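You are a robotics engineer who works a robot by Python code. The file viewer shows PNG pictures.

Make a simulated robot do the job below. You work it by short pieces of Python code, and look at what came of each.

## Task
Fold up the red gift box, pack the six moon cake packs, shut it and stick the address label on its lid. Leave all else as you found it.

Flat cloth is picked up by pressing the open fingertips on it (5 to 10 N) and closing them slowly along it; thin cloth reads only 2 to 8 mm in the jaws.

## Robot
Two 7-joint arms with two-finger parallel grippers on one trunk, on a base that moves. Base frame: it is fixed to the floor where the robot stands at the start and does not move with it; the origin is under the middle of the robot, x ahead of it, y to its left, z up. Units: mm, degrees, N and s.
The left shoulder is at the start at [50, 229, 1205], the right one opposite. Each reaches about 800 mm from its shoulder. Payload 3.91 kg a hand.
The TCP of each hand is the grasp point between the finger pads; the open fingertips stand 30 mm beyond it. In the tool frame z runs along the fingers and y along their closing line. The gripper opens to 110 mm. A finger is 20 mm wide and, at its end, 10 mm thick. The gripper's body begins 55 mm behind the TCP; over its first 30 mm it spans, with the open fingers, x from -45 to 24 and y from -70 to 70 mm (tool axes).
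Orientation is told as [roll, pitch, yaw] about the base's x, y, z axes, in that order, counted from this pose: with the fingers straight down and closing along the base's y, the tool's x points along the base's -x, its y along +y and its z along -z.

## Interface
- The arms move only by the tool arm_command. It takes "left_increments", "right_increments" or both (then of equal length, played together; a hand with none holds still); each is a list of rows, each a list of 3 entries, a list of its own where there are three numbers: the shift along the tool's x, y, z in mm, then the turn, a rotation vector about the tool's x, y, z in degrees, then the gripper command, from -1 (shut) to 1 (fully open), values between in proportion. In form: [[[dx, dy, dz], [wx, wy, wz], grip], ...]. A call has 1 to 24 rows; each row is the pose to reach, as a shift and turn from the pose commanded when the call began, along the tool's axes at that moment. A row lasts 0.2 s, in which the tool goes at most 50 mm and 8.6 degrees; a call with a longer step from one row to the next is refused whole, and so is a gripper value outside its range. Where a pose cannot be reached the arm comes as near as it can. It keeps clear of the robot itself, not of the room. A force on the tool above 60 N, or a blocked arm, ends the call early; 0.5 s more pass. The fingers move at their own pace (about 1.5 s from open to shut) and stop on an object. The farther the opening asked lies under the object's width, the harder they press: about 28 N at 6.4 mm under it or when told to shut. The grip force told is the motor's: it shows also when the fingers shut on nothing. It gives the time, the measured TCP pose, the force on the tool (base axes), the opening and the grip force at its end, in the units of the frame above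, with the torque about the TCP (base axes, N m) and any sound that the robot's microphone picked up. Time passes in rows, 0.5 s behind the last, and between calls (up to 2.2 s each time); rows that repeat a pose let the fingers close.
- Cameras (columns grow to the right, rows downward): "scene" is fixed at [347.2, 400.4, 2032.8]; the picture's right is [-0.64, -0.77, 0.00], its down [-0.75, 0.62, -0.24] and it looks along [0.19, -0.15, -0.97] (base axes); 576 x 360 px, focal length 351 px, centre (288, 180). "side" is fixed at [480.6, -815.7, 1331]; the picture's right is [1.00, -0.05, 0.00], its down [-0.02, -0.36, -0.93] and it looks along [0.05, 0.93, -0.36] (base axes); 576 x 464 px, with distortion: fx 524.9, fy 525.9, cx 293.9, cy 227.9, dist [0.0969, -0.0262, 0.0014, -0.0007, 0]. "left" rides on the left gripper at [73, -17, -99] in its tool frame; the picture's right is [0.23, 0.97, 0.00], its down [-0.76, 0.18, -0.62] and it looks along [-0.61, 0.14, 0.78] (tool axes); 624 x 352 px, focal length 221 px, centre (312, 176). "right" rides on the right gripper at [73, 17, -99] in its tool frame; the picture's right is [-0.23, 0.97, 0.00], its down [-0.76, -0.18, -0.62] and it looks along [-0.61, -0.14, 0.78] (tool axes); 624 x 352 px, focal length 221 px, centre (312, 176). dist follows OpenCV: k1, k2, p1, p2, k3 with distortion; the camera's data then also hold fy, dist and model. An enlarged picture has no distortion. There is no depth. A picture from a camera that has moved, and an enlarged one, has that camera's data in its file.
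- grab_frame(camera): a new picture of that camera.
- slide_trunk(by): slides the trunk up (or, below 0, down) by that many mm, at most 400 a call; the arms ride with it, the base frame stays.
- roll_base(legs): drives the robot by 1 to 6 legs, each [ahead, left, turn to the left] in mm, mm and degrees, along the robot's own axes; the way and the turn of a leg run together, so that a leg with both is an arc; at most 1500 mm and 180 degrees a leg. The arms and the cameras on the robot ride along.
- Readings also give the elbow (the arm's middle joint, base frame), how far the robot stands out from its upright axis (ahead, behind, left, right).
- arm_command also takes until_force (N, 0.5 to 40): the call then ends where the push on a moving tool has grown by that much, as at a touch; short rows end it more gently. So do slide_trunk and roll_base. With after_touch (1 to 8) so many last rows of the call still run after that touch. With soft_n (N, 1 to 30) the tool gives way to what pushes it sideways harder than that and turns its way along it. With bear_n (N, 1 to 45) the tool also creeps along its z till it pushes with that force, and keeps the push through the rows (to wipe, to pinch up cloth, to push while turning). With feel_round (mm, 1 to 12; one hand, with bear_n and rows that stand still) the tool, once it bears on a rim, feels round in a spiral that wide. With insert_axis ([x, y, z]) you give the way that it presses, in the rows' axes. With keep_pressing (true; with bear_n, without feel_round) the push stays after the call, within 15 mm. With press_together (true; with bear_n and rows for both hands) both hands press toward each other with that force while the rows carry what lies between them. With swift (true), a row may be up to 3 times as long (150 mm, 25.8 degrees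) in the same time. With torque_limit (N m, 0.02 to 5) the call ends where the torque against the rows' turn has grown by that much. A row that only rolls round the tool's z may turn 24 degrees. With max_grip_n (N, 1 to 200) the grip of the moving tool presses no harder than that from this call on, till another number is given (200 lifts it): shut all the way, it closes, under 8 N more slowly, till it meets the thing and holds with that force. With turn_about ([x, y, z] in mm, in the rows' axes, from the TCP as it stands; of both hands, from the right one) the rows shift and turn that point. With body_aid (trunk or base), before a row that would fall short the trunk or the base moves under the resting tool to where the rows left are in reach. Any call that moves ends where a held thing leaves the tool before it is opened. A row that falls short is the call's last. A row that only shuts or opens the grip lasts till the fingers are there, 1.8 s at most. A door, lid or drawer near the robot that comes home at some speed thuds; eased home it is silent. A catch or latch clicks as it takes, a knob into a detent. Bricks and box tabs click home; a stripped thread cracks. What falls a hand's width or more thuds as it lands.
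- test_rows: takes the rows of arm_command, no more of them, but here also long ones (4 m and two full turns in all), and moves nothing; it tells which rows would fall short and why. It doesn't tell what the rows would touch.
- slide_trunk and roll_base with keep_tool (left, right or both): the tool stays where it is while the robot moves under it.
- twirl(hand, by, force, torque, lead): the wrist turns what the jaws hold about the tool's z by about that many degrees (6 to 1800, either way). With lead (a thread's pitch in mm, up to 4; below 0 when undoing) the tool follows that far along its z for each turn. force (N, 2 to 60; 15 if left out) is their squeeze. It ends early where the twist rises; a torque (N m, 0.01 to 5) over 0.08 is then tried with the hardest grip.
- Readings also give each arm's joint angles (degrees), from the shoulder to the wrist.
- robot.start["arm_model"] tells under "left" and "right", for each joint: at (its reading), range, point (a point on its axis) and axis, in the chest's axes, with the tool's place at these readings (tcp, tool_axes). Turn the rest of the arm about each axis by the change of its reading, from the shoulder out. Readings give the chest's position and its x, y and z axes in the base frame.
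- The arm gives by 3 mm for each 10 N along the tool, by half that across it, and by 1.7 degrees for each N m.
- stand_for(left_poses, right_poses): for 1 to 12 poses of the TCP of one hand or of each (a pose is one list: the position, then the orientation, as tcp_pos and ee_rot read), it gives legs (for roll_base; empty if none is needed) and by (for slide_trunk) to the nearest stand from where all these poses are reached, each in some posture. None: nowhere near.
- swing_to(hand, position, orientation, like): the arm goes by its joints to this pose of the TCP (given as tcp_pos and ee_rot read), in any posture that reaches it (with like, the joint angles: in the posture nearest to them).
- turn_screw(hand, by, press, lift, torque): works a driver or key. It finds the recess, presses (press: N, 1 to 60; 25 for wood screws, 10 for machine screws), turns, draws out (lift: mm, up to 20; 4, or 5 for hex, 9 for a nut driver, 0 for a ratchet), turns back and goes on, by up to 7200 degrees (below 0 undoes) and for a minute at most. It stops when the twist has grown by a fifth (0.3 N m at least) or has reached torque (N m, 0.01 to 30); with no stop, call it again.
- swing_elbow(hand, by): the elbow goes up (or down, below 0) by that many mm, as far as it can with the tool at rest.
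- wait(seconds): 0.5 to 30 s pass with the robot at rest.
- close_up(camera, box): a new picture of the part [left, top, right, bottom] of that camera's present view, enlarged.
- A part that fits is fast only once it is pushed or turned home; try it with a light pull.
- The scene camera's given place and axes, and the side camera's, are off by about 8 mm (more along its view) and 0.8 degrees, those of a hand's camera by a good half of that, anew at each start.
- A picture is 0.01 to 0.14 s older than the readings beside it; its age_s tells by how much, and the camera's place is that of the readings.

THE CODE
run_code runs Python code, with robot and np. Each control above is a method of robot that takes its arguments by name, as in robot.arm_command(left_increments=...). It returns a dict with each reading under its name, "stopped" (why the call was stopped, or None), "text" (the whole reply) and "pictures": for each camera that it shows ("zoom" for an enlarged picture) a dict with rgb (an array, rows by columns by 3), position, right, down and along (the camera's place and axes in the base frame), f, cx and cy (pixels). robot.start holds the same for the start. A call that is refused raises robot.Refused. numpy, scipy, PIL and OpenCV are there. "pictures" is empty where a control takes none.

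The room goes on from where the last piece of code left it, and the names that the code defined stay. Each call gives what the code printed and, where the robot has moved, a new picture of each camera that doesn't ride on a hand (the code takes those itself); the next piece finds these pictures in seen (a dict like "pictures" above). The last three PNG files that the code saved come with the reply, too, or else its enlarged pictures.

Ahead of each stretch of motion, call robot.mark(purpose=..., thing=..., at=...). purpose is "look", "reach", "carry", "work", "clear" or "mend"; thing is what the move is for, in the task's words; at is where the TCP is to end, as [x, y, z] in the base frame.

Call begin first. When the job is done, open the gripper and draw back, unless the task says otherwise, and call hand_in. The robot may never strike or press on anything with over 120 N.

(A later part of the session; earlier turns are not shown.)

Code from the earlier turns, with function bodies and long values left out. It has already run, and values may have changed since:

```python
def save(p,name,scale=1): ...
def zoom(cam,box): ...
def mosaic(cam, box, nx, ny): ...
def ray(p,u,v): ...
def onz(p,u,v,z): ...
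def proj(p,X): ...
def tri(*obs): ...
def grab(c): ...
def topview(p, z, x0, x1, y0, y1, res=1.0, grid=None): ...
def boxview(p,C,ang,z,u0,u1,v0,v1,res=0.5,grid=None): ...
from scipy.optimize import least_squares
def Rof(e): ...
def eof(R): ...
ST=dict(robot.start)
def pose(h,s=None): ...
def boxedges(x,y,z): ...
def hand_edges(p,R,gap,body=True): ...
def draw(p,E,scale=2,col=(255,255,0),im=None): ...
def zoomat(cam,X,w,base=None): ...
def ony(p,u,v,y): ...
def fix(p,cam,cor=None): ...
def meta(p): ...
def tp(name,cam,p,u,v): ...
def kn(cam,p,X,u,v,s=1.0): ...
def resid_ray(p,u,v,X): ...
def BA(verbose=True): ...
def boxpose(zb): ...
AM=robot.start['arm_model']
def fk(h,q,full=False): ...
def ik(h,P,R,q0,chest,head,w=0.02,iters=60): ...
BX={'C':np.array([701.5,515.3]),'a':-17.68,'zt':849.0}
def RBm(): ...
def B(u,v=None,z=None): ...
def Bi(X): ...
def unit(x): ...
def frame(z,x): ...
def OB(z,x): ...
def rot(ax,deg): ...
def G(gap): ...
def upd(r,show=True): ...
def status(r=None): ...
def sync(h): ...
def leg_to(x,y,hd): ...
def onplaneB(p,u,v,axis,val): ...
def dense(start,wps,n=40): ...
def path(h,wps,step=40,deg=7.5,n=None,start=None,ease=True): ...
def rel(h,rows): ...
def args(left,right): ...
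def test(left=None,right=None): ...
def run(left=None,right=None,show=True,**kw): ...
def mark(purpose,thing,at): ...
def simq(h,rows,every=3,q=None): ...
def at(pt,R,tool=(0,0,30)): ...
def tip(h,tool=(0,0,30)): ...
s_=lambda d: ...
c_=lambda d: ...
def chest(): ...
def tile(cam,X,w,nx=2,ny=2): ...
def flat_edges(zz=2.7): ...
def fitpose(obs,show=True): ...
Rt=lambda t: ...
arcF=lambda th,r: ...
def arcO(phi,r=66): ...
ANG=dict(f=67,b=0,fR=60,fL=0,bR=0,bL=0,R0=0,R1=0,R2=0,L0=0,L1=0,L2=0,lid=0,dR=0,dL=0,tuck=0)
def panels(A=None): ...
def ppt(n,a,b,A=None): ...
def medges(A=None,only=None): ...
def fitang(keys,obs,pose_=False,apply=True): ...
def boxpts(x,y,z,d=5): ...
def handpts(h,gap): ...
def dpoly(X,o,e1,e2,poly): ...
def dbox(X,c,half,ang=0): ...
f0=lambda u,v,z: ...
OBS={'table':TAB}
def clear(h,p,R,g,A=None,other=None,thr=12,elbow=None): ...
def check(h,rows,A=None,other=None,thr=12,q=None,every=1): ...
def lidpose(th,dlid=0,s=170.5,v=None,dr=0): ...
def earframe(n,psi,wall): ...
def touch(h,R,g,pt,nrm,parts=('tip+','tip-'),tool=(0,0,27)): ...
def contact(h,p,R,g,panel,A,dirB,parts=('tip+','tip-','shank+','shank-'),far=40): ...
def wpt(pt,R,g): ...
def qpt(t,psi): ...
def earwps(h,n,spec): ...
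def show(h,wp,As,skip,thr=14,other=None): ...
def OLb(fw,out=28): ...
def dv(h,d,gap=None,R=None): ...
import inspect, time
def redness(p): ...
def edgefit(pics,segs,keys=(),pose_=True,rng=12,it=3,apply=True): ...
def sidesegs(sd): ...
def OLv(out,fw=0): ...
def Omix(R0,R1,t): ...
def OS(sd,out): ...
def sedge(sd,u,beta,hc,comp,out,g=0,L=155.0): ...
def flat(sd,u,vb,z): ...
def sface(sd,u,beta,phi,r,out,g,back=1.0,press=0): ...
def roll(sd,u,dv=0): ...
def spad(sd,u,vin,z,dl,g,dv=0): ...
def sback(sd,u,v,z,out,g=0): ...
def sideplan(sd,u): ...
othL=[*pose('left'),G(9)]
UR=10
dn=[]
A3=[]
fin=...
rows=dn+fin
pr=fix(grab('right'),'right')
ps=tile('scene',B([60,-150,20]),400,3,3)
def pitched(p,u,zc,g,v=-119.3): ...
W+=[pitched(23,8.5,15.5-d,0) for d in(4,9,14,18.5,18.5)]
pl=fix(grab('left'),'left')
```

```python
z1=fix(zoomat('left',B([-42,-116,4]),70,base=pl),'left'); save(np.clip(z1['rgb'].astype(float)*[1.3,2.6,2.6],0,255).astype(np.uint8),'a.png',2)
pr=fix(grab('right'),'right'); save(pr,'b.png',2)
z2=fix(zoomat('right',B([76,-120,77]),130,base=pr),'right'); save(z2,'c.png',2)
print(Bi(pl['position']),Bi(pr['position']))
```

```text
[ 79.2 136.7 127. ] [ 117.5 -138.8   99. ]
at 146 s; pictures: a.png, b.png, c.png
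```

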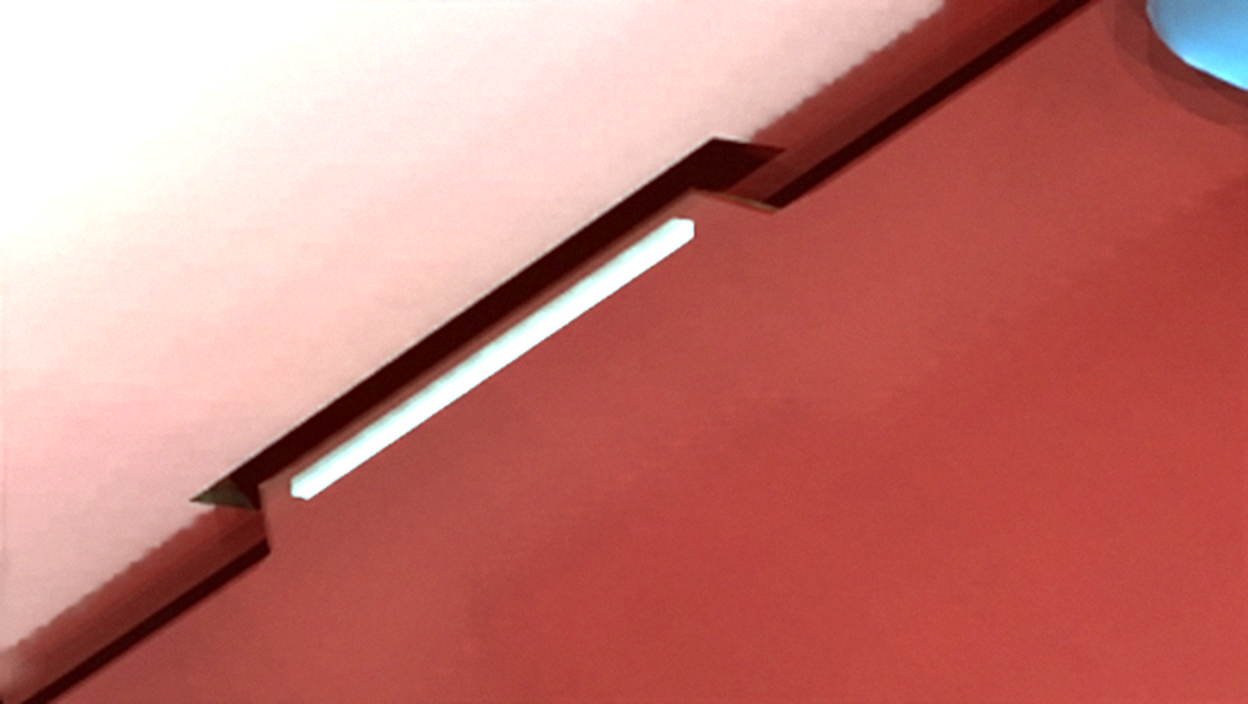

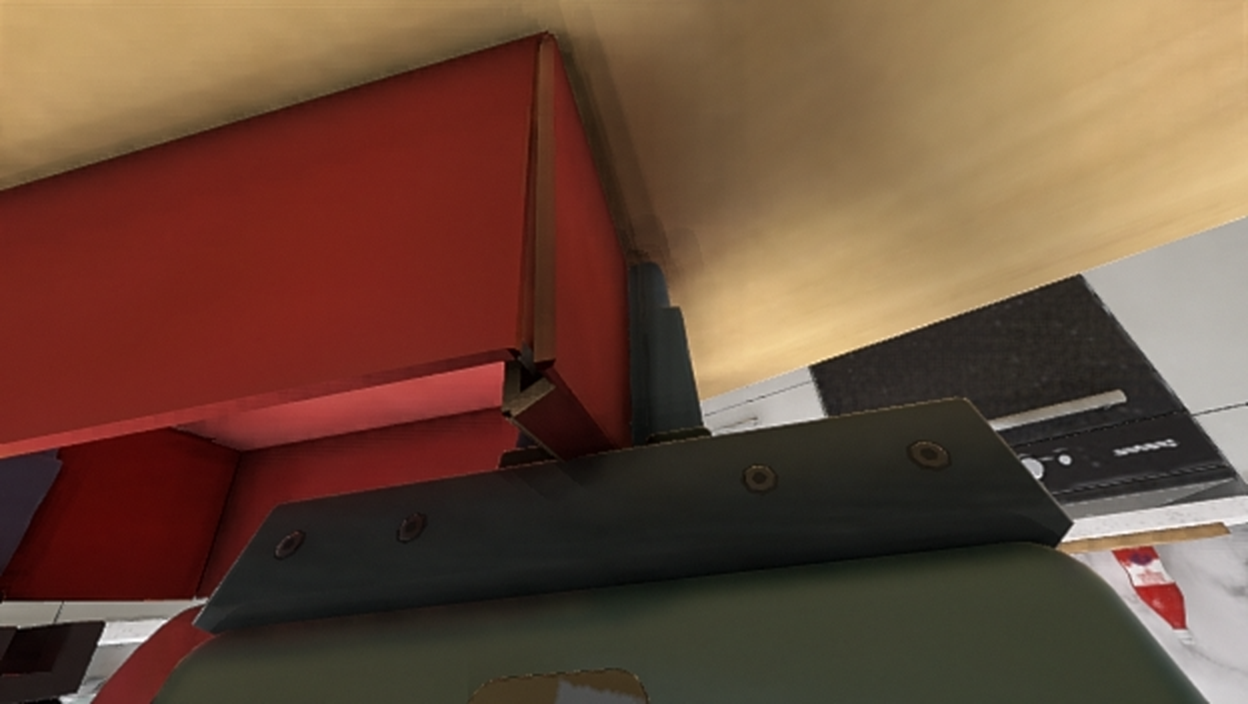

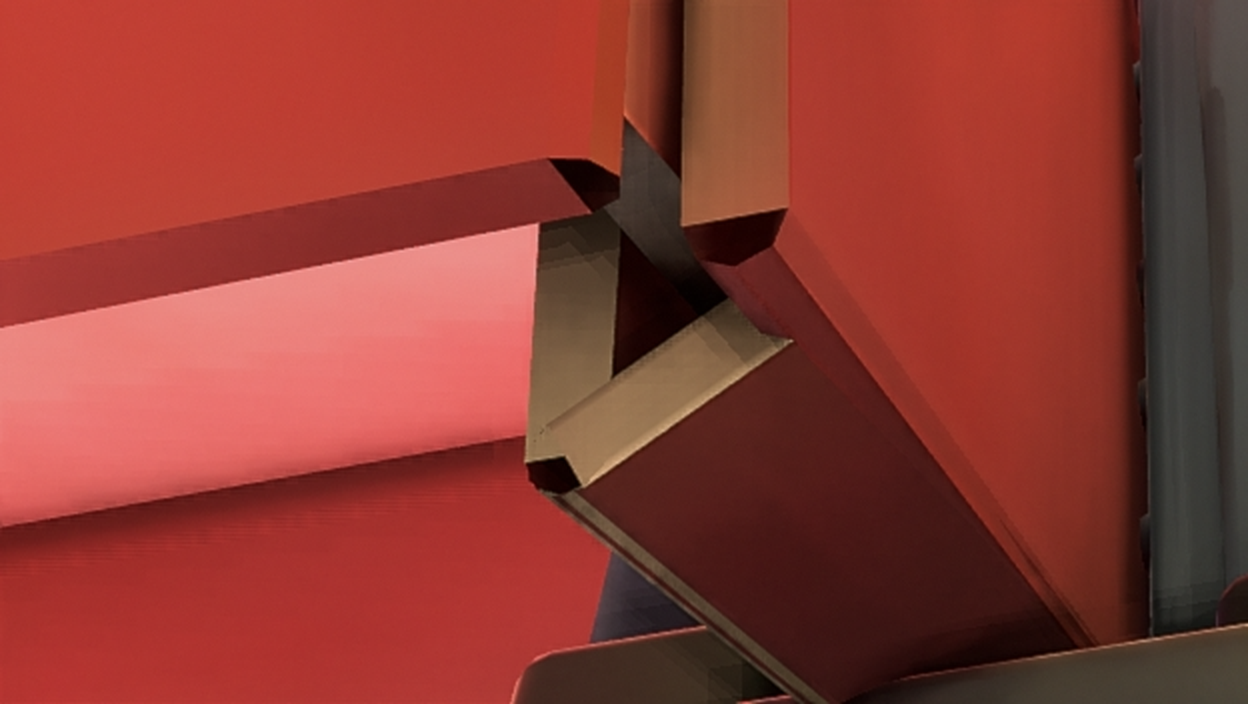

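```python
def pitchedB(p,u,zb,g,v=-119.5):
    R=OB([-s_(p),0,-c_(p)],[1,0,0]);return [at([u,v,zb],R,(24,0,-55)),R,G(g)]
W=[pitchedB(27,54.6,73,0),pitchedB(31,54.6,72,0),pitchedB(31,54.6,67,0),pitchedB(31,54.6,63,0),pitchedB(31,54.6,61,0)]
show('right',W[1:2],[{}],['R2','table','R0','R1','base','fR','bR'],other=othL,thr=20)
if test(right=W):
    mark('work','red gift box: press right wall top down, tabs into slots',W[-1][0])
    r=run(right=W); print(tip('right',(10,0,30)),tip('right',(24,0,-55)))
pl=fix(grab('left'),'left'); pr=fix(grab('right'),'right')
z1=fix(zoomat('left',B([-42,-116,4]),70,base=pl),'left'); save(np.clip(z1['rgb'].astype(float)*[1.3,2.6,2.6],0,255).astype(np.uint8),'a.png',2)
z2=fix(zoomat('right',B([76,-120,77]),130,base=pr),'right'); save(z2,'c.png',2)
```

```text
{} [ -10. -119.   12.] q [76, 22, -95, 49, -77, 101, 31]  [(-1.2, 'body', 'R1'), (0.1, 'body', 'fR'), (0.6, 'body', 'R2'), (1.6, 'body', 'R0')]
test(5): every row is in reach
t 147.5 stopped: None
  left tcpB [ 11.3 120.5  33.4] err [ 3.2 -2.2  7.4] dR0.4 F_B [ 5.3 -1.8 13.7] T [0.09, 0.14, -0.16] gap 8.9 27.6 q [70, 13, -83, 69, 71, -85, -127]
  right tcpB [   8.1 -119.5   39.4] err [ 2.3 -0.9 13.2] dR2.3 F_B [-5.  -6.5 31.4] T [-0.15, -1.2, 0.14] gap 9.7 9.0 q [77, 22, -95, 51, -78, 99, 32]
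  > right joints allow a turn about the tool's z of: [140.0, -200.0]
  > heard: click, click
[   2.5 -119.6    8.3] [  55.6 -119.5   76.1]
at 148 s; pictures: scene, side, a.png, c.png
```

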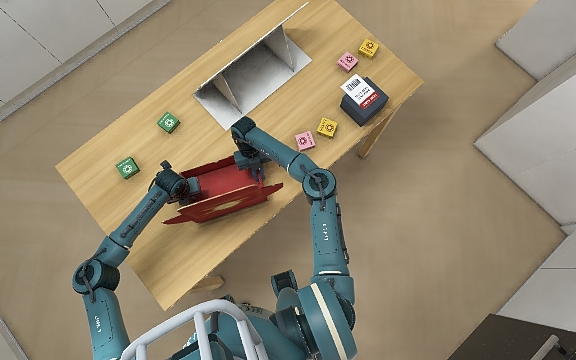

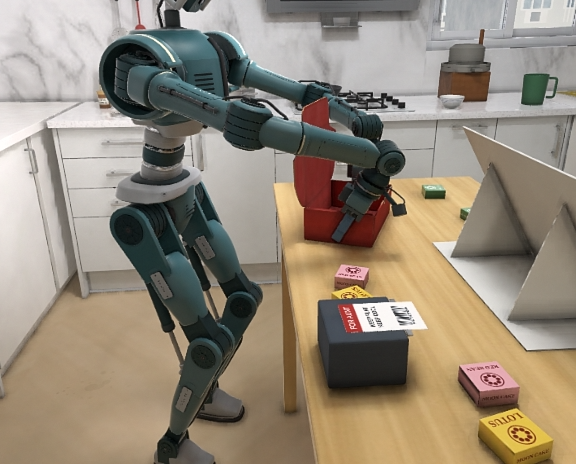

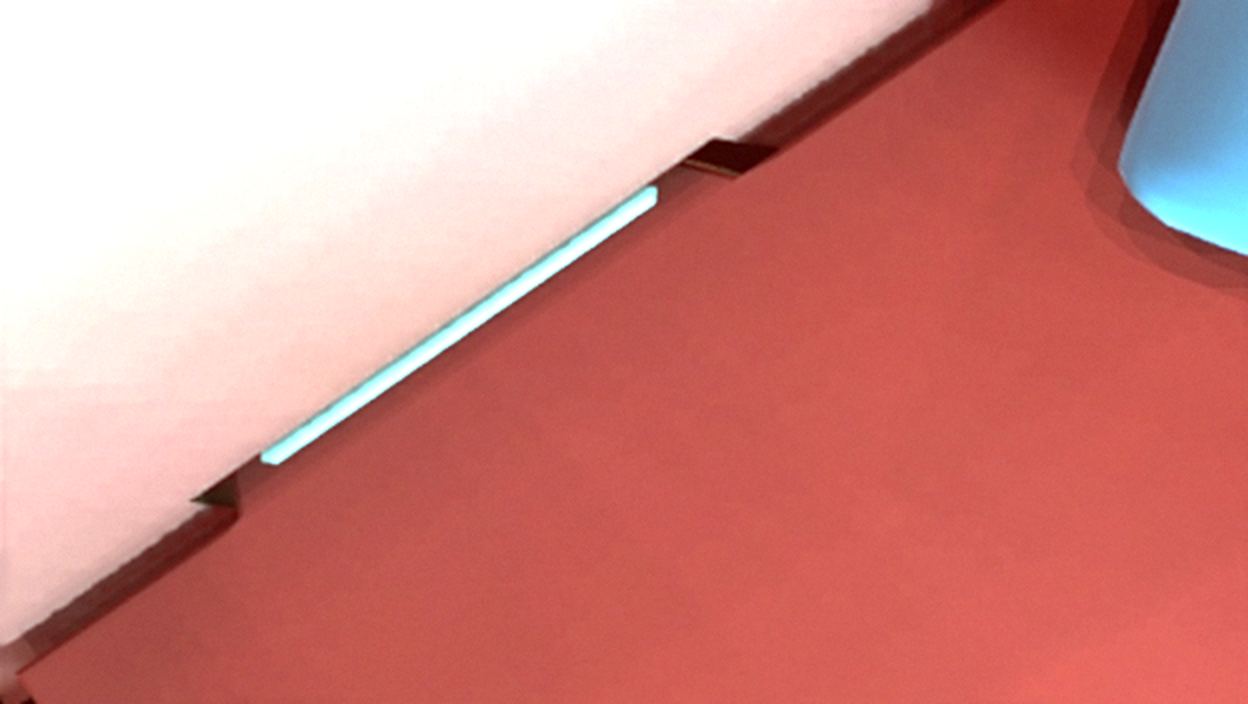

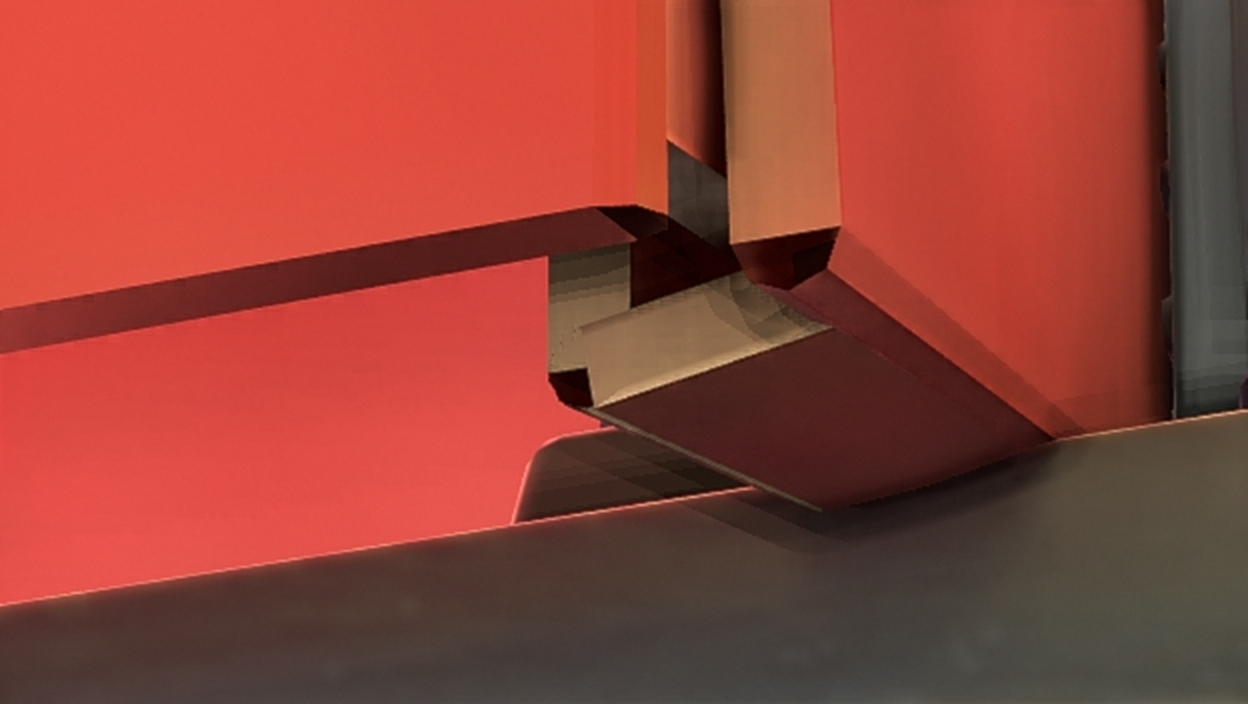

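```python
print(ST['trunk travel left (down, up)'],ST['stands out'],ST['robot x, y, heading'],ST['chest position'])
PK0=dict(g1=(961,611),g2=(1002,405),p1=(642,87),y1=(630,-6),p2=(773,-238),y2=(766,-338))
Z={k:fix(zoomat('scene',np.array([*v,865.]),56),'scene') for k,v in PK0.items()}
im=np.vstack([np.hstack([Z[k]['rgb'] for k in ks]) for ks in(('g1','g2','p1'),('y1','p2','y2'))]); save(im,'a.png')
```

```text
[-425.0, 78.0] [651.0, 295.0, 343.0, 392.0] [235.4, 628.8, -18.1] [231.8, 634.0, 1205.6]
at 148 s; pictures: a.png
```

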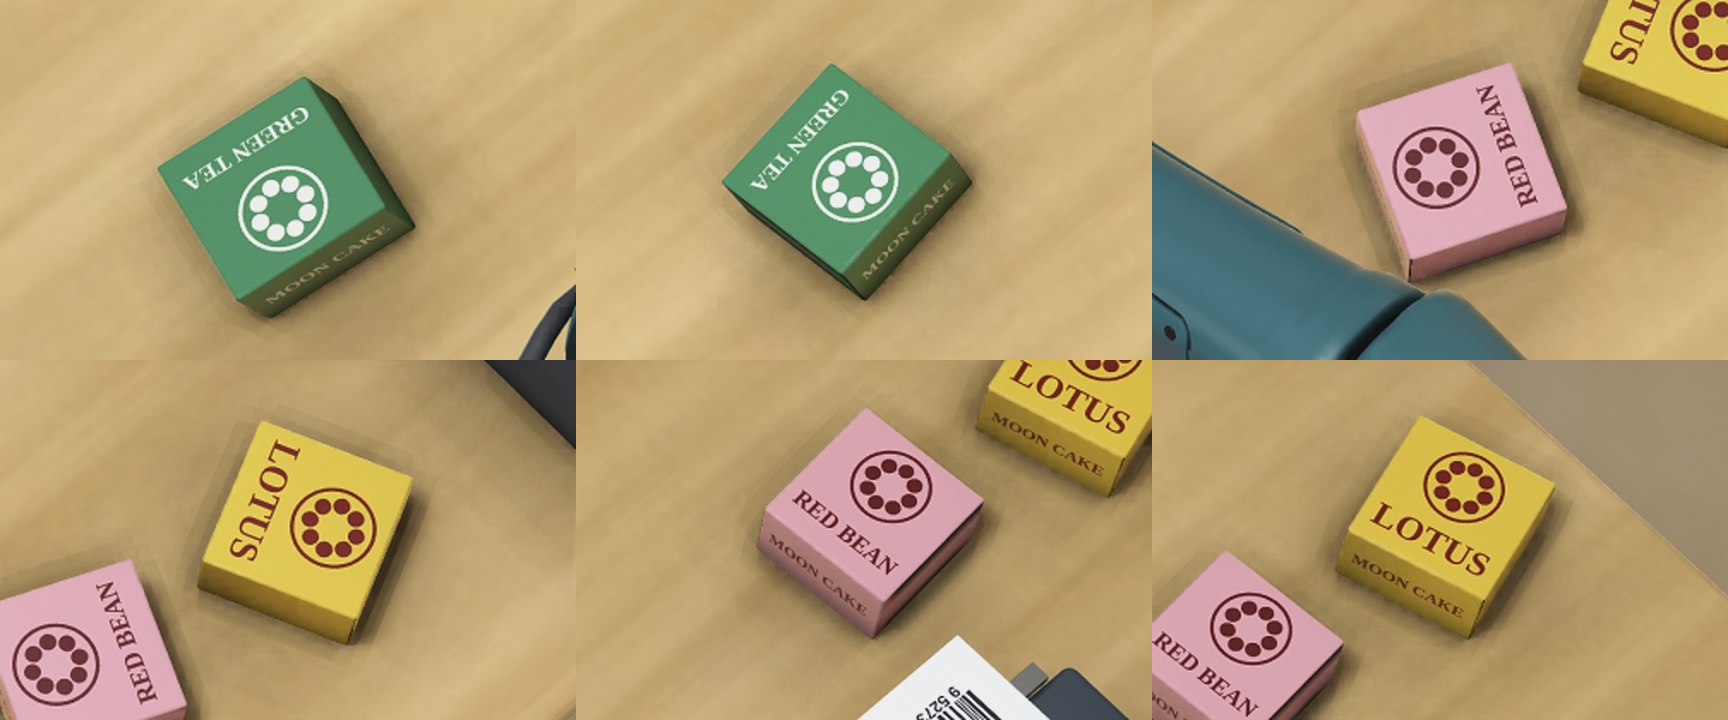

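```python
obsP=dict(g1=([(158,167),(305,76),(386,207),(238,299)],{2:(415,227),3:(268,318)}),g2=([(723,183),(832,63),(951,153),(843,274)],{2:(972,182),3:(865,300)}),p1=([(1356,110),(1511,62),(1567,208),(1410,259)],{3:(1410,282),2:(1563,233)}),y1=([(261,420),(413,478),(355,620),(203,562)],{3:(197,587),2:(349,645)}),p2=([(865,407),(984,500),(881,604),(762,509)],{3:(756,545),2:(874,639)}),y2=([(1421,415),(1554,483),(1484,599),(1350,531)],{3:(1336,571),2:(1469,639)}))
PK={}
for k,(top,bot) in obsP.items():
    top=[(u%576,v%360) for u,v in top];bot={i:(u%576,v%360) for i,(u,v) in bot.items()}
    W0=np.array([onz(Z[k],u,v,877)[:2] for u,v in top]);c0=W0.mean(0);a0=np.degrees(np.arctan2(*(W0[0]-c0)[::-1]))
    def cor(x,i,z): a=np.radians(x[2]-90*i);return np.array([x[0]+x[3]/2**.5*np.cos(a),x[1]+x[3]/2**.5*np.sin(a),z])
    def f(x): return np.concatenate([proj(Z[k],cor(x,i,850+x[4]))[0]-top[i] for i in range(4)]+[proj(Z[k],cor(x,i,850))[0]-bot[i] for i in bot])
    s=least_squares(f,[*c0,a0,55,27]);x=s.x;PK[k]=np.array([x[0],x[1],(x[2]-45+45)%90-45])
    print(k,np.round(PK[k],1),'size %.1f h %.1f'%(x[3],x[4]),'res %.1f'%np.abs(s.fun).max(),'sides',np.round(np.linalg.norm(W0-np.roll(W0,1,0),axis=1),1))
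def packedges(k,s=55.5,h=29,P=None):
    x,y,a=(P or PK)[k];R=rot([0,0,1],a);return [(R@p+[x,y,850],R@q+[x,y,850]) for p,q in boxedges((-s/2,s/2),(-s/2,s/2),(0,h))]
E=sum([packedges(k) for k in PK],[])
pa=tile('side',np.array([700,-130,880.]),300); save(draw(pa,E,1),'a.png')
pb=tile('side',np.array([980,500,880.]),110,2,1); save(draw(pb,E,1),'b.png')
```

```text
g1 [962.9 612.7  -5.6] size 55.6 h 23.3 res 1.1 sides [55.2 55.2 55.4 55.2]
g2 [1008.5  408.    12.3] size 55.4 h 23.7 res 0.8 sides [55.  55.6 54.9 55.3]
p1 [640.9  84.8 -21.6] size 55.7 h 24.5 res 1.4 sides [55.9 55.3 55.3 55.7]
y1 [628.3  -6.8  27.4] size 55.8 h 23.4 res 1.0 sides [55.9 55.5 55.6 55. ]
p2 [ 773.6 -238.7    7. ] size 56.2 h 22.9 res 1.8 sides [56.3 55.7 56.5 55.8]
y2 [ 763.6 -336.1   18.9] size 54.8 h 25.1 res 1.0 sides [55.4 54.4 55.  54.3]
at 148 s; pictures: a.png, b.png
```

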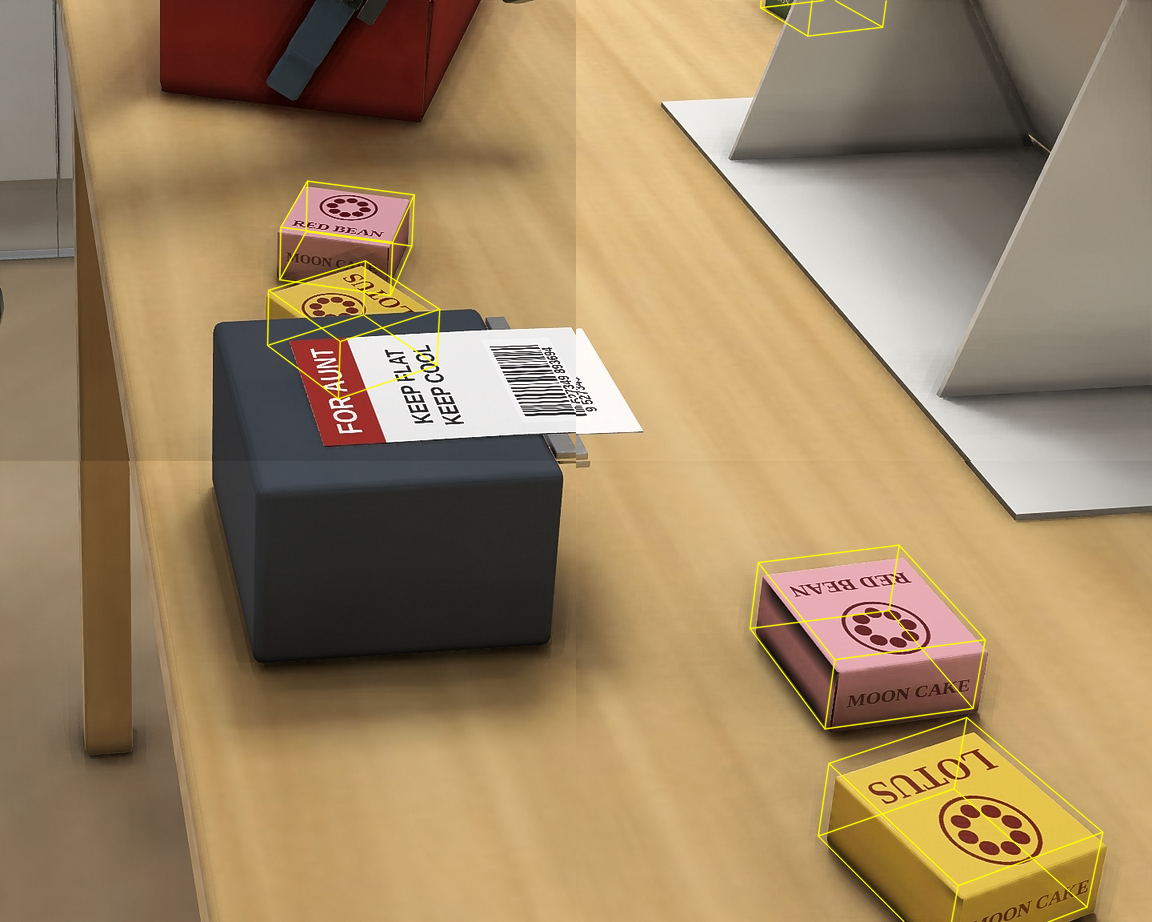

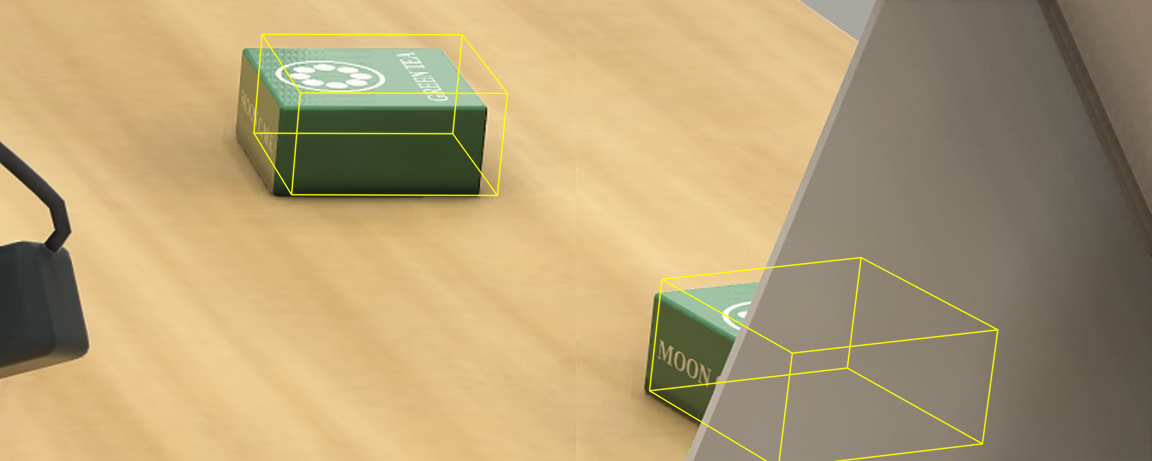

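```python
PK['g1'][0]-=3.3; PK['g2'][0]-=1.5
for k,(x,y,a) in PK.items(): OBS[k]=(np.array([x,y,862.2]),np.array([27.8,27.8,12.2]),a)
ANG.update(f=88,b=88,lid=1,L0=90,L1=90,L2=90,R0=90,R1=90,R2=90,fL=90,bL=90,fR=90,bR=90)
OUT=['base','f','b','L0','R0','L2','R2','lid','dL','dR','tuck']
def armclear(pts,A=None,only=('lid','dL','dR','tuck')):
    P=panels(A);res=[]
    for nm,a,b,r0,r1 in(('up',pts[1],pts[3],58,58),('fore',pts[3],pts[5],52,42)):
        t=np.linspace(0,1,22);X=Bi(a+t[:,None]*(b-a));rr=r0+(r1-r0)*t
        res+=[(round(float((dpoly(X,*P[n])-rr).min())),nm,n) for n in only]
    return min(res)
def margin(h,q): rg=np.array(AM[h]['range']);m=np.minimum(q-rg[:,0],rg[:,1]-q);return round(float(m.min())),int(m.argmin())+1
def sim(h,wps,q,start,ch,hd,A=None,names=None,step=45,deg=12,pr=True):
    out=[]
    for i,w in enumerate(wps):
        Ai=A[i] if isinstance(A,list) else A;worst=(999,);wm=(999,0);we=0
        for p,R,g in path(h,[w],step=step,deg=deg,start=start,ease=False):
            q,e,er,pts=ik(h,p,R,q,ch,hd,iters=25);worst=min(worst,armclear(pts,Ai));wm=min(wm,margin(h,q));we=max(we,e,er*3)
        start=w;out.append((we,worst,wm))
        if pr: print(' ',h[0],(names[i] if names else i),'q',np.round(q).astype(int).tolist(),'e%.0f'%we,worst,'lim',wm,'elb',np.round(Bi(pts[3])).astype(int).tolist())
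    return q,out
def Rdown(yaw,pitch=0,roll=0): return rot([0,0,1],yaw)@rot([1,0,0],roll)@frame([-s_(pitch),0,-c_(pitch)],[1,0,0])
def lidpt(al,b,a,v): return np.array([-79.5+b*c_(al)+a*s_(al),v,77+b*s_(al)-a*c_(al)])
def dustpose(sd,al,psi,g,a=48,b=108):
    e=np.array([c_(al),0,s_(al)]);n=np.array([s_(al),0,-c_(al)]);d=sd*c_(psi)*np.array([0,1,0])+s_(psi)*n
    R=OB(-e,d);return [at(lidpt(al,b,0,sd*113)+a*d,R),R,G(g)]
def tuckpose(sd,al,phi,g,a=45,vt=85):
    d=np.array([c_(al-phi),0,s_(al-phi)]);R=OB([0,-sd,0],-d);return [at(lidpt(al,155,0,sd*vt)+a*d,R),R,G(g)]
BX0=dict(BX)
def trial(xr,yr,hd,dz,bx,by,ba):
    BX.update(C=np.array([bx,by],float),a=ba);ch=np.array([xr-3,yr+4,1205+dz]);print('== robot',xr,yr,hd,dz,'box',bx,by,ba,'chest in box',np.round(Bi(ch)))
    for h,sd in(('left',1),('right',-1)):
        q=np.array([70,30,-80,80,71,-85,-127.]) if sd>0 else np.array([80,40,-95,86,-97,76,52.])
        R=OS(sd,0);st=wpt([10,sd*200,120],R,0);q,*_=ik(h,st[0],R,q,ch,hd)
        jobs=[('g2',-14,(28,69)),('g1',0,(-31,69))] if sd>0 else [('p1',20,(-31,0)),('y1',12,(-31,-69)),('p2',0,(28,0)),('y2',0,(28,-69))]
        W=[];N=[]
        for k,pi,(u,v) in jobs:
            x,y,a=PK[k];Rp=Rdown(a,pi);Rb=Rdown(ba,pi)
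            W+=[[np.array([x,y,866.])-Rp@[0,0,18],Rp,0],[B([u+10,sd*150,125])-Rb@[0,0,18],Rb,0],[B([u,v,110])-Rb@[0,0,18],Rb,0],[B([u,v,18])-Rb@[0,0,18],Rb,0],[B([u+10,sd*150,125])-Rb@[0,0,18],Rb,0]];N+=[k,'via','over','place','via']
        q,o=sim(h,W,q,st,ch,hd,names=N,pr=False)
        for j,(k,*_) in enumerate(jobs):
            oo=o[5*j:5*j+5];print(' ',k,'e',[round(x[0]) for x in oo],'clr',[x[1][0] for x in oo],min(x[1] for x in oo)[1:],'lim',min(x[2] for x in oo))
        sp=[(90,0,165),(90,0,108),(90,50,108),(90,95,108),(70,95,108),(48,93,108)]
        q,o=sim(h,[dustpose(sd,al,ps_,0,b=b) for al,ps_,b in sp],q,W[-1],ch,hd,A=[{'lid':al*0+90-al+2,'dL':p_,'dR':p_} for al,p_,b in sp],names=['dust%s'%(s,) for s in sp])
    BX.update(BX0)
t0=time.time(); trial(362,320,0,0,735,345,0); print(time.time()-t0)
```

```text
== robot 362 320 0 0 box 735 345 0 chest in box [-376.  -21.  355.]
  g2 e [0, 0, 0, 0, 0] clr [24, 50, 14, -1, 17] ('fore', 'dL') lim (19, 6)
  g1 e [0, 0, 0, 0, 0] clr [89, 46, 9, -3, 10] ('fore', 'dL') lim (6, 7)
  l dust(90, 0, 165) q [93, 53, -67, 135, 109, -106, -5] e0 (48, 'fore', 'tuck') lim (9, 6) elb [-125, 444, 372]
  l dust(90, 0, 108) q [85, 55, -72, 138, 98, -101, -6] e0 (82, 'fore', 'tuck') lim (6, 4) elb [-132, 451, 344]
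  l dust(90, 50, 108) q [84, 49, -72, 130, 95, -103, -59] e0 (80, 'fore', 'tuck') lim (8, 4) elb [-109, 429, 338]
  l dust(90, 95, 108) q [84, 41, -73, 126, 94, -103, -101] e0 (74, 'fore', 'tuck') lim (12, 6) elb [-80, 397, 334]
  l dust(70, 95, 108) q [81, 35, -75, 102, 103, -108, -115] e0 (65, 'fore', 'tuck') lim (7, 6) elb [-63, 369, 316]
  l dust(48, 93, 108) q [80, 25, -87, 73, 115, -114, -129] e0 (55, 'fore', 'tuck') lim (1, 6) elb [-40, 319, 308]
  p1 e [0, 0, 0, 0, 0] clr [73, 69, 57, 46, 58] ('fore', 'dR') lim (21, 4)
  y1 e [0, 0, 0, 0, 0] clr [75, 70, 49, 39, 51] ('fore', 'dR') lim (16, 4)
  p2 e [0, 0, 0, 0, 0] clr [99, 95, 54, 44, 51] ('fore', 'tuck') lim (25, 6)
  y2 e [0, 0, 0, 0, 0] clr [111, 95, 63, 53, 65] ('fore', 'dR') lim (29, 6)
  r dust(90, 0, 165) q [131, 44, -109, 132, -61, 80, 171] e0 (83, 'fore', 'tuck') lim (1, 7) elb [-144, -451, 506]
  r dust(90, 0, 108) q [136, 38, -126, 136, -66, 64, 171] e0 (82, 'fore', 'tuck') lim (1, 7) elb [-141, -427, 531]
  r dust(90, 50, 108) q [127, 36, -119, 127, -68, 69, 119] e0 (80, 'fore', 'tuck') lim (10, 4) elb [-113, -419, 505]
  r dust(90, 95, 108) q [121, 31, -112, 122, -70, 72, 78] e0 (75, 'fore', 'tuck') lim (18, 4) elb [-85, -392, 490]
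  r dust(70, 95, 108) q [110, 26, -113, 99, -55, 83, 58] e0 (65, 'fore', 'tuck') lim (32, 6) elb [-53, -368, 445]
  r dust(48, 93, 108) q [97, 16, -115, 69, -44, 100, 44] e0 (66, 'fore', 'tuck') lim (15, 6) elb [-24, -316, 381]
1.595564365386963
at 148 s; pictures: none, as the robot has not moved
```

```python
def robo(pt,x,y,hd): return rot([0,0,1],hd)@np.array(pt,float)+[x,y,0]
xr0,yr0,h0=ST['robot x, y, heading']
# right: unload, open, rise, leave to a ready pose that the drive brings over the far pink pack
pR,RR=pose('right')
Rrdy=rot([0,0,1],h0)@Rdown(7); prdy=robo([405,-528,1015],xr0,yr0,h0)
R1=pitchedB(30,55,79,0); R2=pitchedB(28,54,84,24); 
rowsR=[pitchedB(31,55,70,0),R1,R2]+path('right',[pitched(20,14,55,26,-120.5),pitched(14,18,98,34,-124),[B([8,-215,150]),Omix(OB([-s_(14),0,-c_(14)],[1,0,0]),Rrdy,.4),G(60)],[prdy,Rrdy,G(78)]],step=42,start=R2)
print(len(rowsR),Bi(prdy)); q=check('right',rowsR[3:],thr=10,q=np.array(ST['right_joint angles'])); print(np.round(q))
# left: slide the box
pL,RL=pose('left'); pb=Bi(pL); Rb=RBm().T@RL
BX0=dict(BX); BX1=dict(C=np.array([735.,325.]),a=0.0,zt=850.)
slide=[];q=np.array(ST['left_joint angles'])
for t in(0,.12,.32,.55,.78,.94,1):
    BX.update(C=BX0['C']+t*(BX1['C']-BX0['C']),a=BX0['a']*(1-t)); w=[B(pb+[-2,0,0.3]),RBm()@Rb,-1]; slide.append(w)
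    q,e,er,pts=ik('left',w[0],w[1],q,*chest()); print(t,np.round(q).astype(int).tolist(),round(e),armclear(pts))
RLr=rot([0,0,1],h0)@Rdown(12,-6); pLr=robo([545,215,1010],xr0,yr0,h0)
o1=[slide[-1][0],slide[-1][1],G(12)]; o2=[B(pb+[-1,0,4]),slide[-1][1],G(25)]
leave=[o1,o2]+path('left',[[B(pb+[2,0,50]),slide[-1][1],G(27)],[B(pb+[12,4,92]),slide[-1][1],G(34)],[B([60,220,150]),Omix(slide[-1][1],RLr,.4),G(60)],[pLr,RLr,G(78)]],step=42,start=o2)
for w in leave[2:]:
    q,e,er,pts=ik('left',w[0],w[1],q,*chest()); print(np.round(Bi(w[0])),np.round(q).astype(int).tolist(),round(e),armclear(pts),clear('left',*w,None,None,8)[:2])
BX.update(BX0); print(len(slide),len(leave),pLr)
```

```text
15 [ -70.1 -455.3  165. ]
r 0 [  14. -120.   81.]  [(8.0, 'shank+', 'R0'), (8.0, 'shank+', 'R1'), (8.0, 'tip+', 'R0'), (8.0, 'tip+', 'R1'), (8.9, 'shank-', 'R1'), (8.9, 'shank-', 'R2')]
[ 91.  83. -91.  87. -90.  90.  -3.]
0 [70, 13, -83, 70, 71, -85, -127] 0 (0, 'fore', 'dL')
0.12 [70, 11, -83, 68, 71, -85, -124] 0 (3, 'fore', 'dL')
0.32 [70, 9, -83, 65, 71, -85, -121] 0 (8, 'fore', 'dL')
0.55 [71, 6, -82, 60, 70, -85, -117] 0 (13, 'fore', 'dL')
0.78 [71, 2, -82, 56, 70, -85, -114] 0 (19, 'fore', 'dL')
0.94 [71, -1, -82, 52, 70, -85, -112] 0 (22, 'fore', 'dL')
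1 [71, -2, -82, 50, 70, -84, -111] 0 (23, 'fore', 'dL')
[ 12. 120.  75.] [75, -1, -80, 53, 72, -89, -110] 0 (48, 'fore', 'dL') []
[ 18. 122. 112.] [78, 0, -78, 54, 73, -92, -110] 0 (59, 'fore', 'tuck') []
[ 33. 142. 136.] [80, 4, -77, 57, 74, -94, -112] 0 (83, 'fore', 'tuck') []
[ 46. 177. 144.] [80, 10, -77, 63, 75, -95, -113] 0 (109, 'fore', 'tuck') []
[ 58. 212. 149.] [80, 16, -76, 68, 75, -96, -115] 0 (138, 'fore', 'tuck') []
[ 68. 248. 154.] [80, 22, -76, 73, 75, -96, -117] 0 (167, 'fore', 'dL') []
[ 76. 285. 157.] [80, 29, -75, 78, 75, -95, -119] 0 (188, 'fore', 'dL') []
[ 83. 322. 160.] [79, 35, -75, 82, 75, -95, -123] 0 (211, 'fore', 'dL') []
[ 85. 339. 160.] [79, 37, -74, 84, 75, -94, -124] 0 (222, 'fore', 'dL') []
7 11 [ 820.2  663.8 1010. ]
at 148 s; pictures: none, as the robot has not moved
```

```python
if test(right=rowsR):
    mark('clear','red gift box: right wall',rowsR[-1][0]); r=run(right=rowsR,max_grip_n=16)
pl=fix(grab('left'),'left')
z1=fix(zoomat('left',B([-42,-116,4]),70,base=pl),'left'); save(np.clip(z1['rgb'].astype(float)*[1.2,2.,2.],0,255).astype(np.uint8),'a.png',2)
save(pl,'b.png',2); pd=tile('side',B([0,-60,90]),190); save(draw(pd,medges(None,OUT),1),'c.png')
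```

```text
test(15): every row is in reach
t 151.2 stopped: None
  left tcpB [ 11.2 120.6  33.4] err [ 3.2 -2.1  7.4] dR0.4 F_B [-1.1 -0.3 17.2] T [0.08, -0.07, -0.13] gap 8.9 27.5 q [70, 13, -83, 70, 71, -85, -126]
  right tcpB [ -72.2 -455.6  165.8] err [-2.1  0.5  0.8] dR0.1 F_B [ 0.2  0.1 -0.4] T [-0.03, -0.03, 0.0] gap 77.4 0.1 q [90, 84, -90, 88, -90, 90, -2]
  > right joints allow a turn about the tool's z of: [170.0, -170.0]
at 151 s; pictures: scene, side, a.png, b.png, c.png
```

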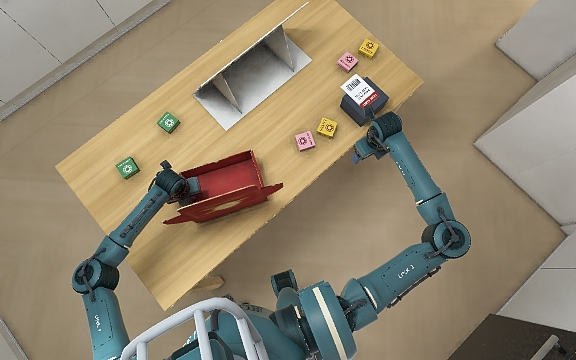

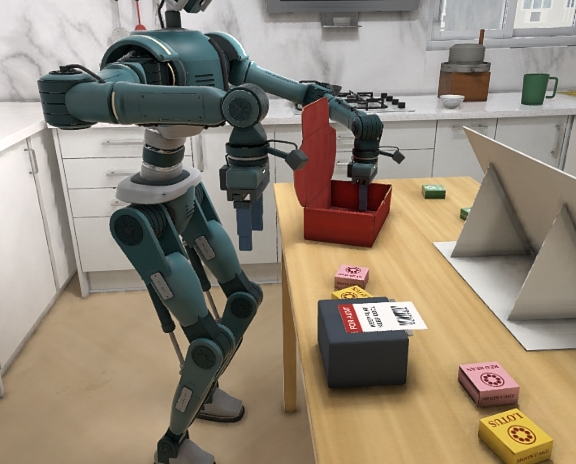

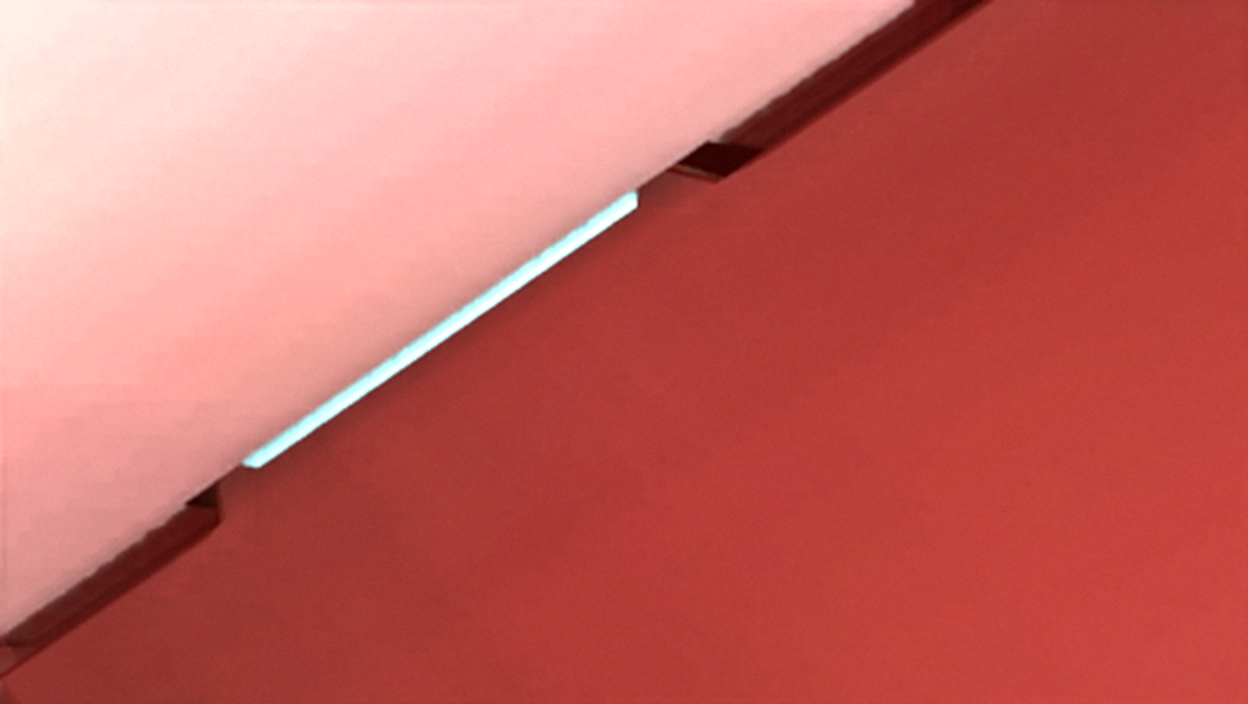

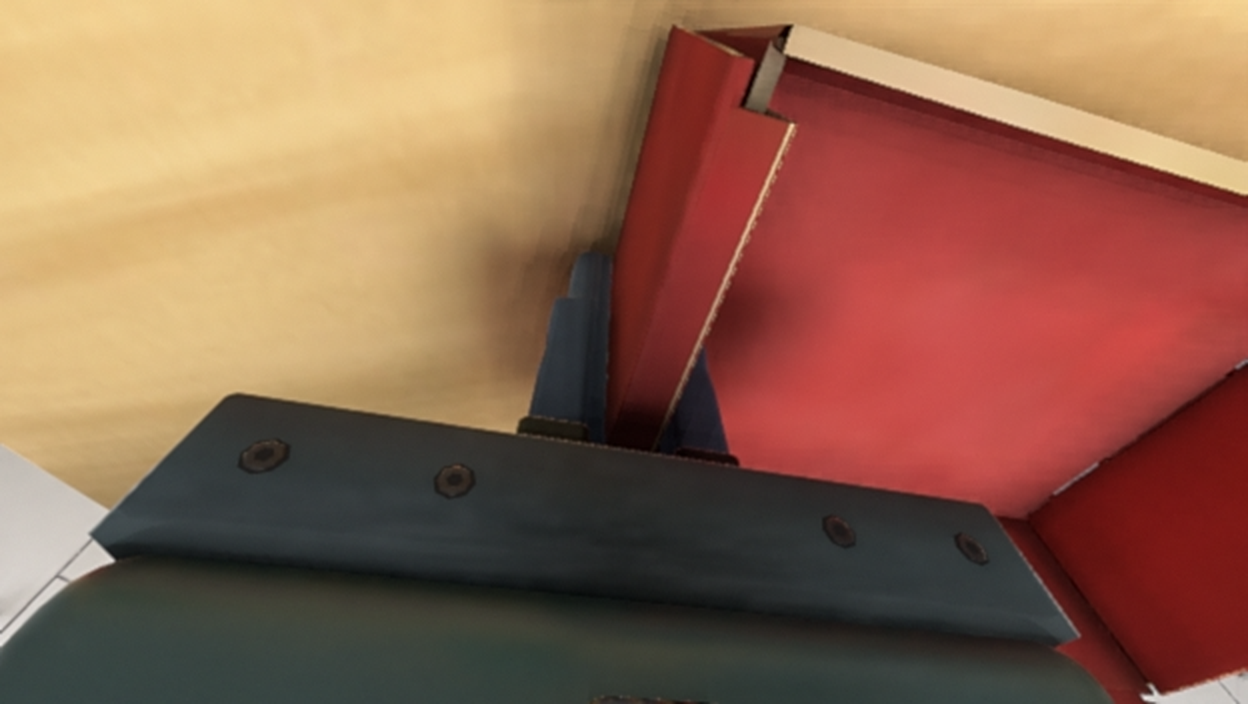

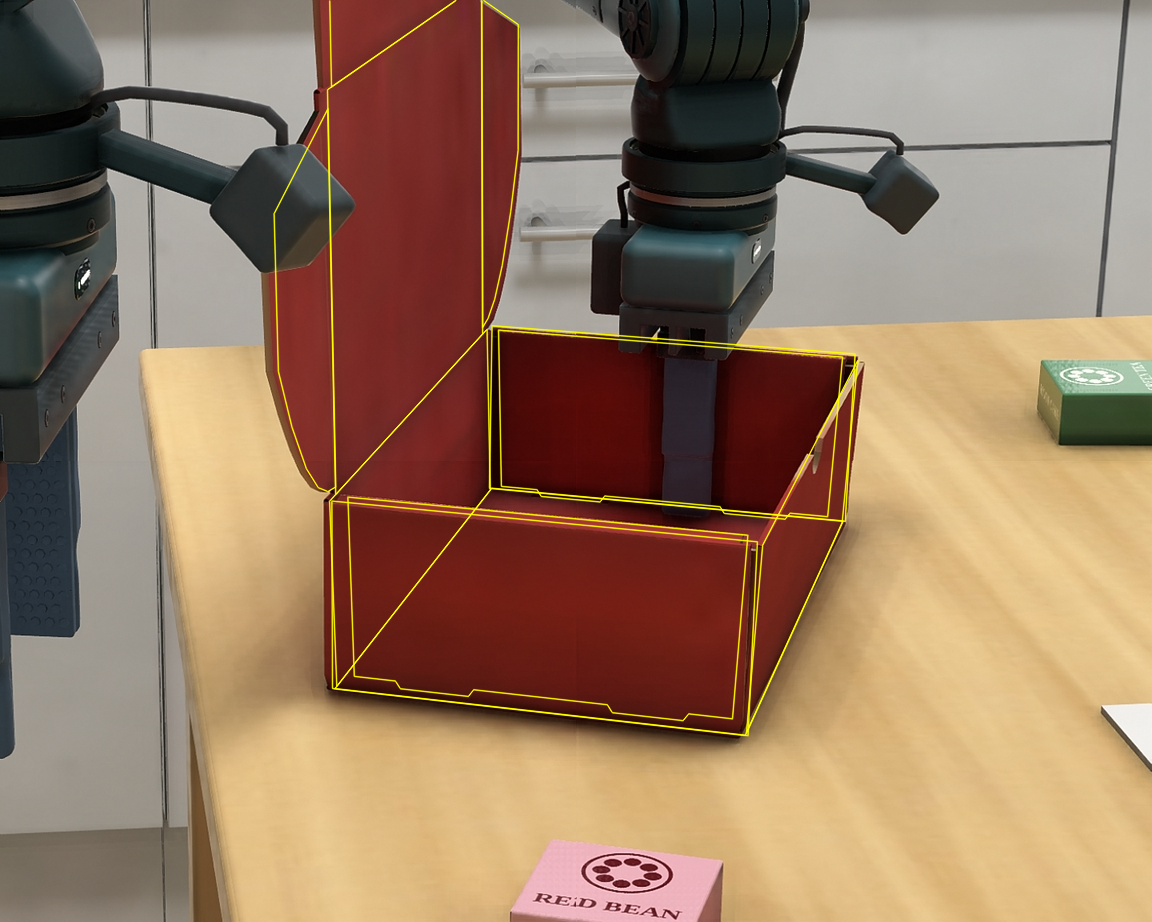

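```python
if test(left=slide+leave):
    mark('carry','red gift box, square to the table',slide[-1][0]); r=run(left=slide)
    BX.update(BX1)
    if not r['stopped']:
        mark('clear','red gift box: left wall',leave[-1][0]); r=run(left=leave,max_grip_n=16)
ps=tile('scene',B([0,0,40]),170); pd=tile('side',B([0,0,110]),230)
E=medges(None,OUT); save(draw(ps,E,1),'a.png'); save(draw(pd,E,1),'b.png'); pl=fix(grab('left'),'left'); save(draw(pl,E,2),'c.png')
```

```text
test(18): every row is in reach
t 153.0 stopped: None
  left tcpB [40.9 62.1 34.4] err [ 1.6 -1.5  0.7] dR0.2 F_B [-1.3  2.2  4.8] T [0.04, -0.04, -0.01] gap 8.9 28.3 q [71, -2, -81, 50, 70, -85, -111]
  right tcpB [ -71.4 -453.9  164.2] err [-0.7  1.8 -0.8] dR0.1 F_B [-0.4 -0.9 -0.2] T [0.04, -0.01, 0.03] gap 77.4 0.0 q [90, 84, -90, 88, -90, 90, -2]
  > left joints allow a turn about the tool's z of: [60.0, -290.0]
t 156.7 stopped: None
  left tcpB [ 85.1 338.3 157.7] err [-0.1 -0.5 -2.3] dR0.5 F_B [-0.1 -0.4 -0.3] T [0.02, -0.03, 0.03] gap 78.1 0.0 q [77, 37, -72, 84, 74, -96, -124]
  right tcpB [-279.2 -322.5  163.8] err [-0.5  1.4 -1.2] dR0.1 F_B [ 0.6 -0.3 -0.2] T [-0.02, 0.0, -0.01] gap 77.4 0.1 q [90, 84, -90, 88, -90, 90, -2]
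  > left joints allow a turn about the tool's z of: [50.0, -300.0]
at 157 s; pictures: scene, side, a.png, b.png, c.png
```

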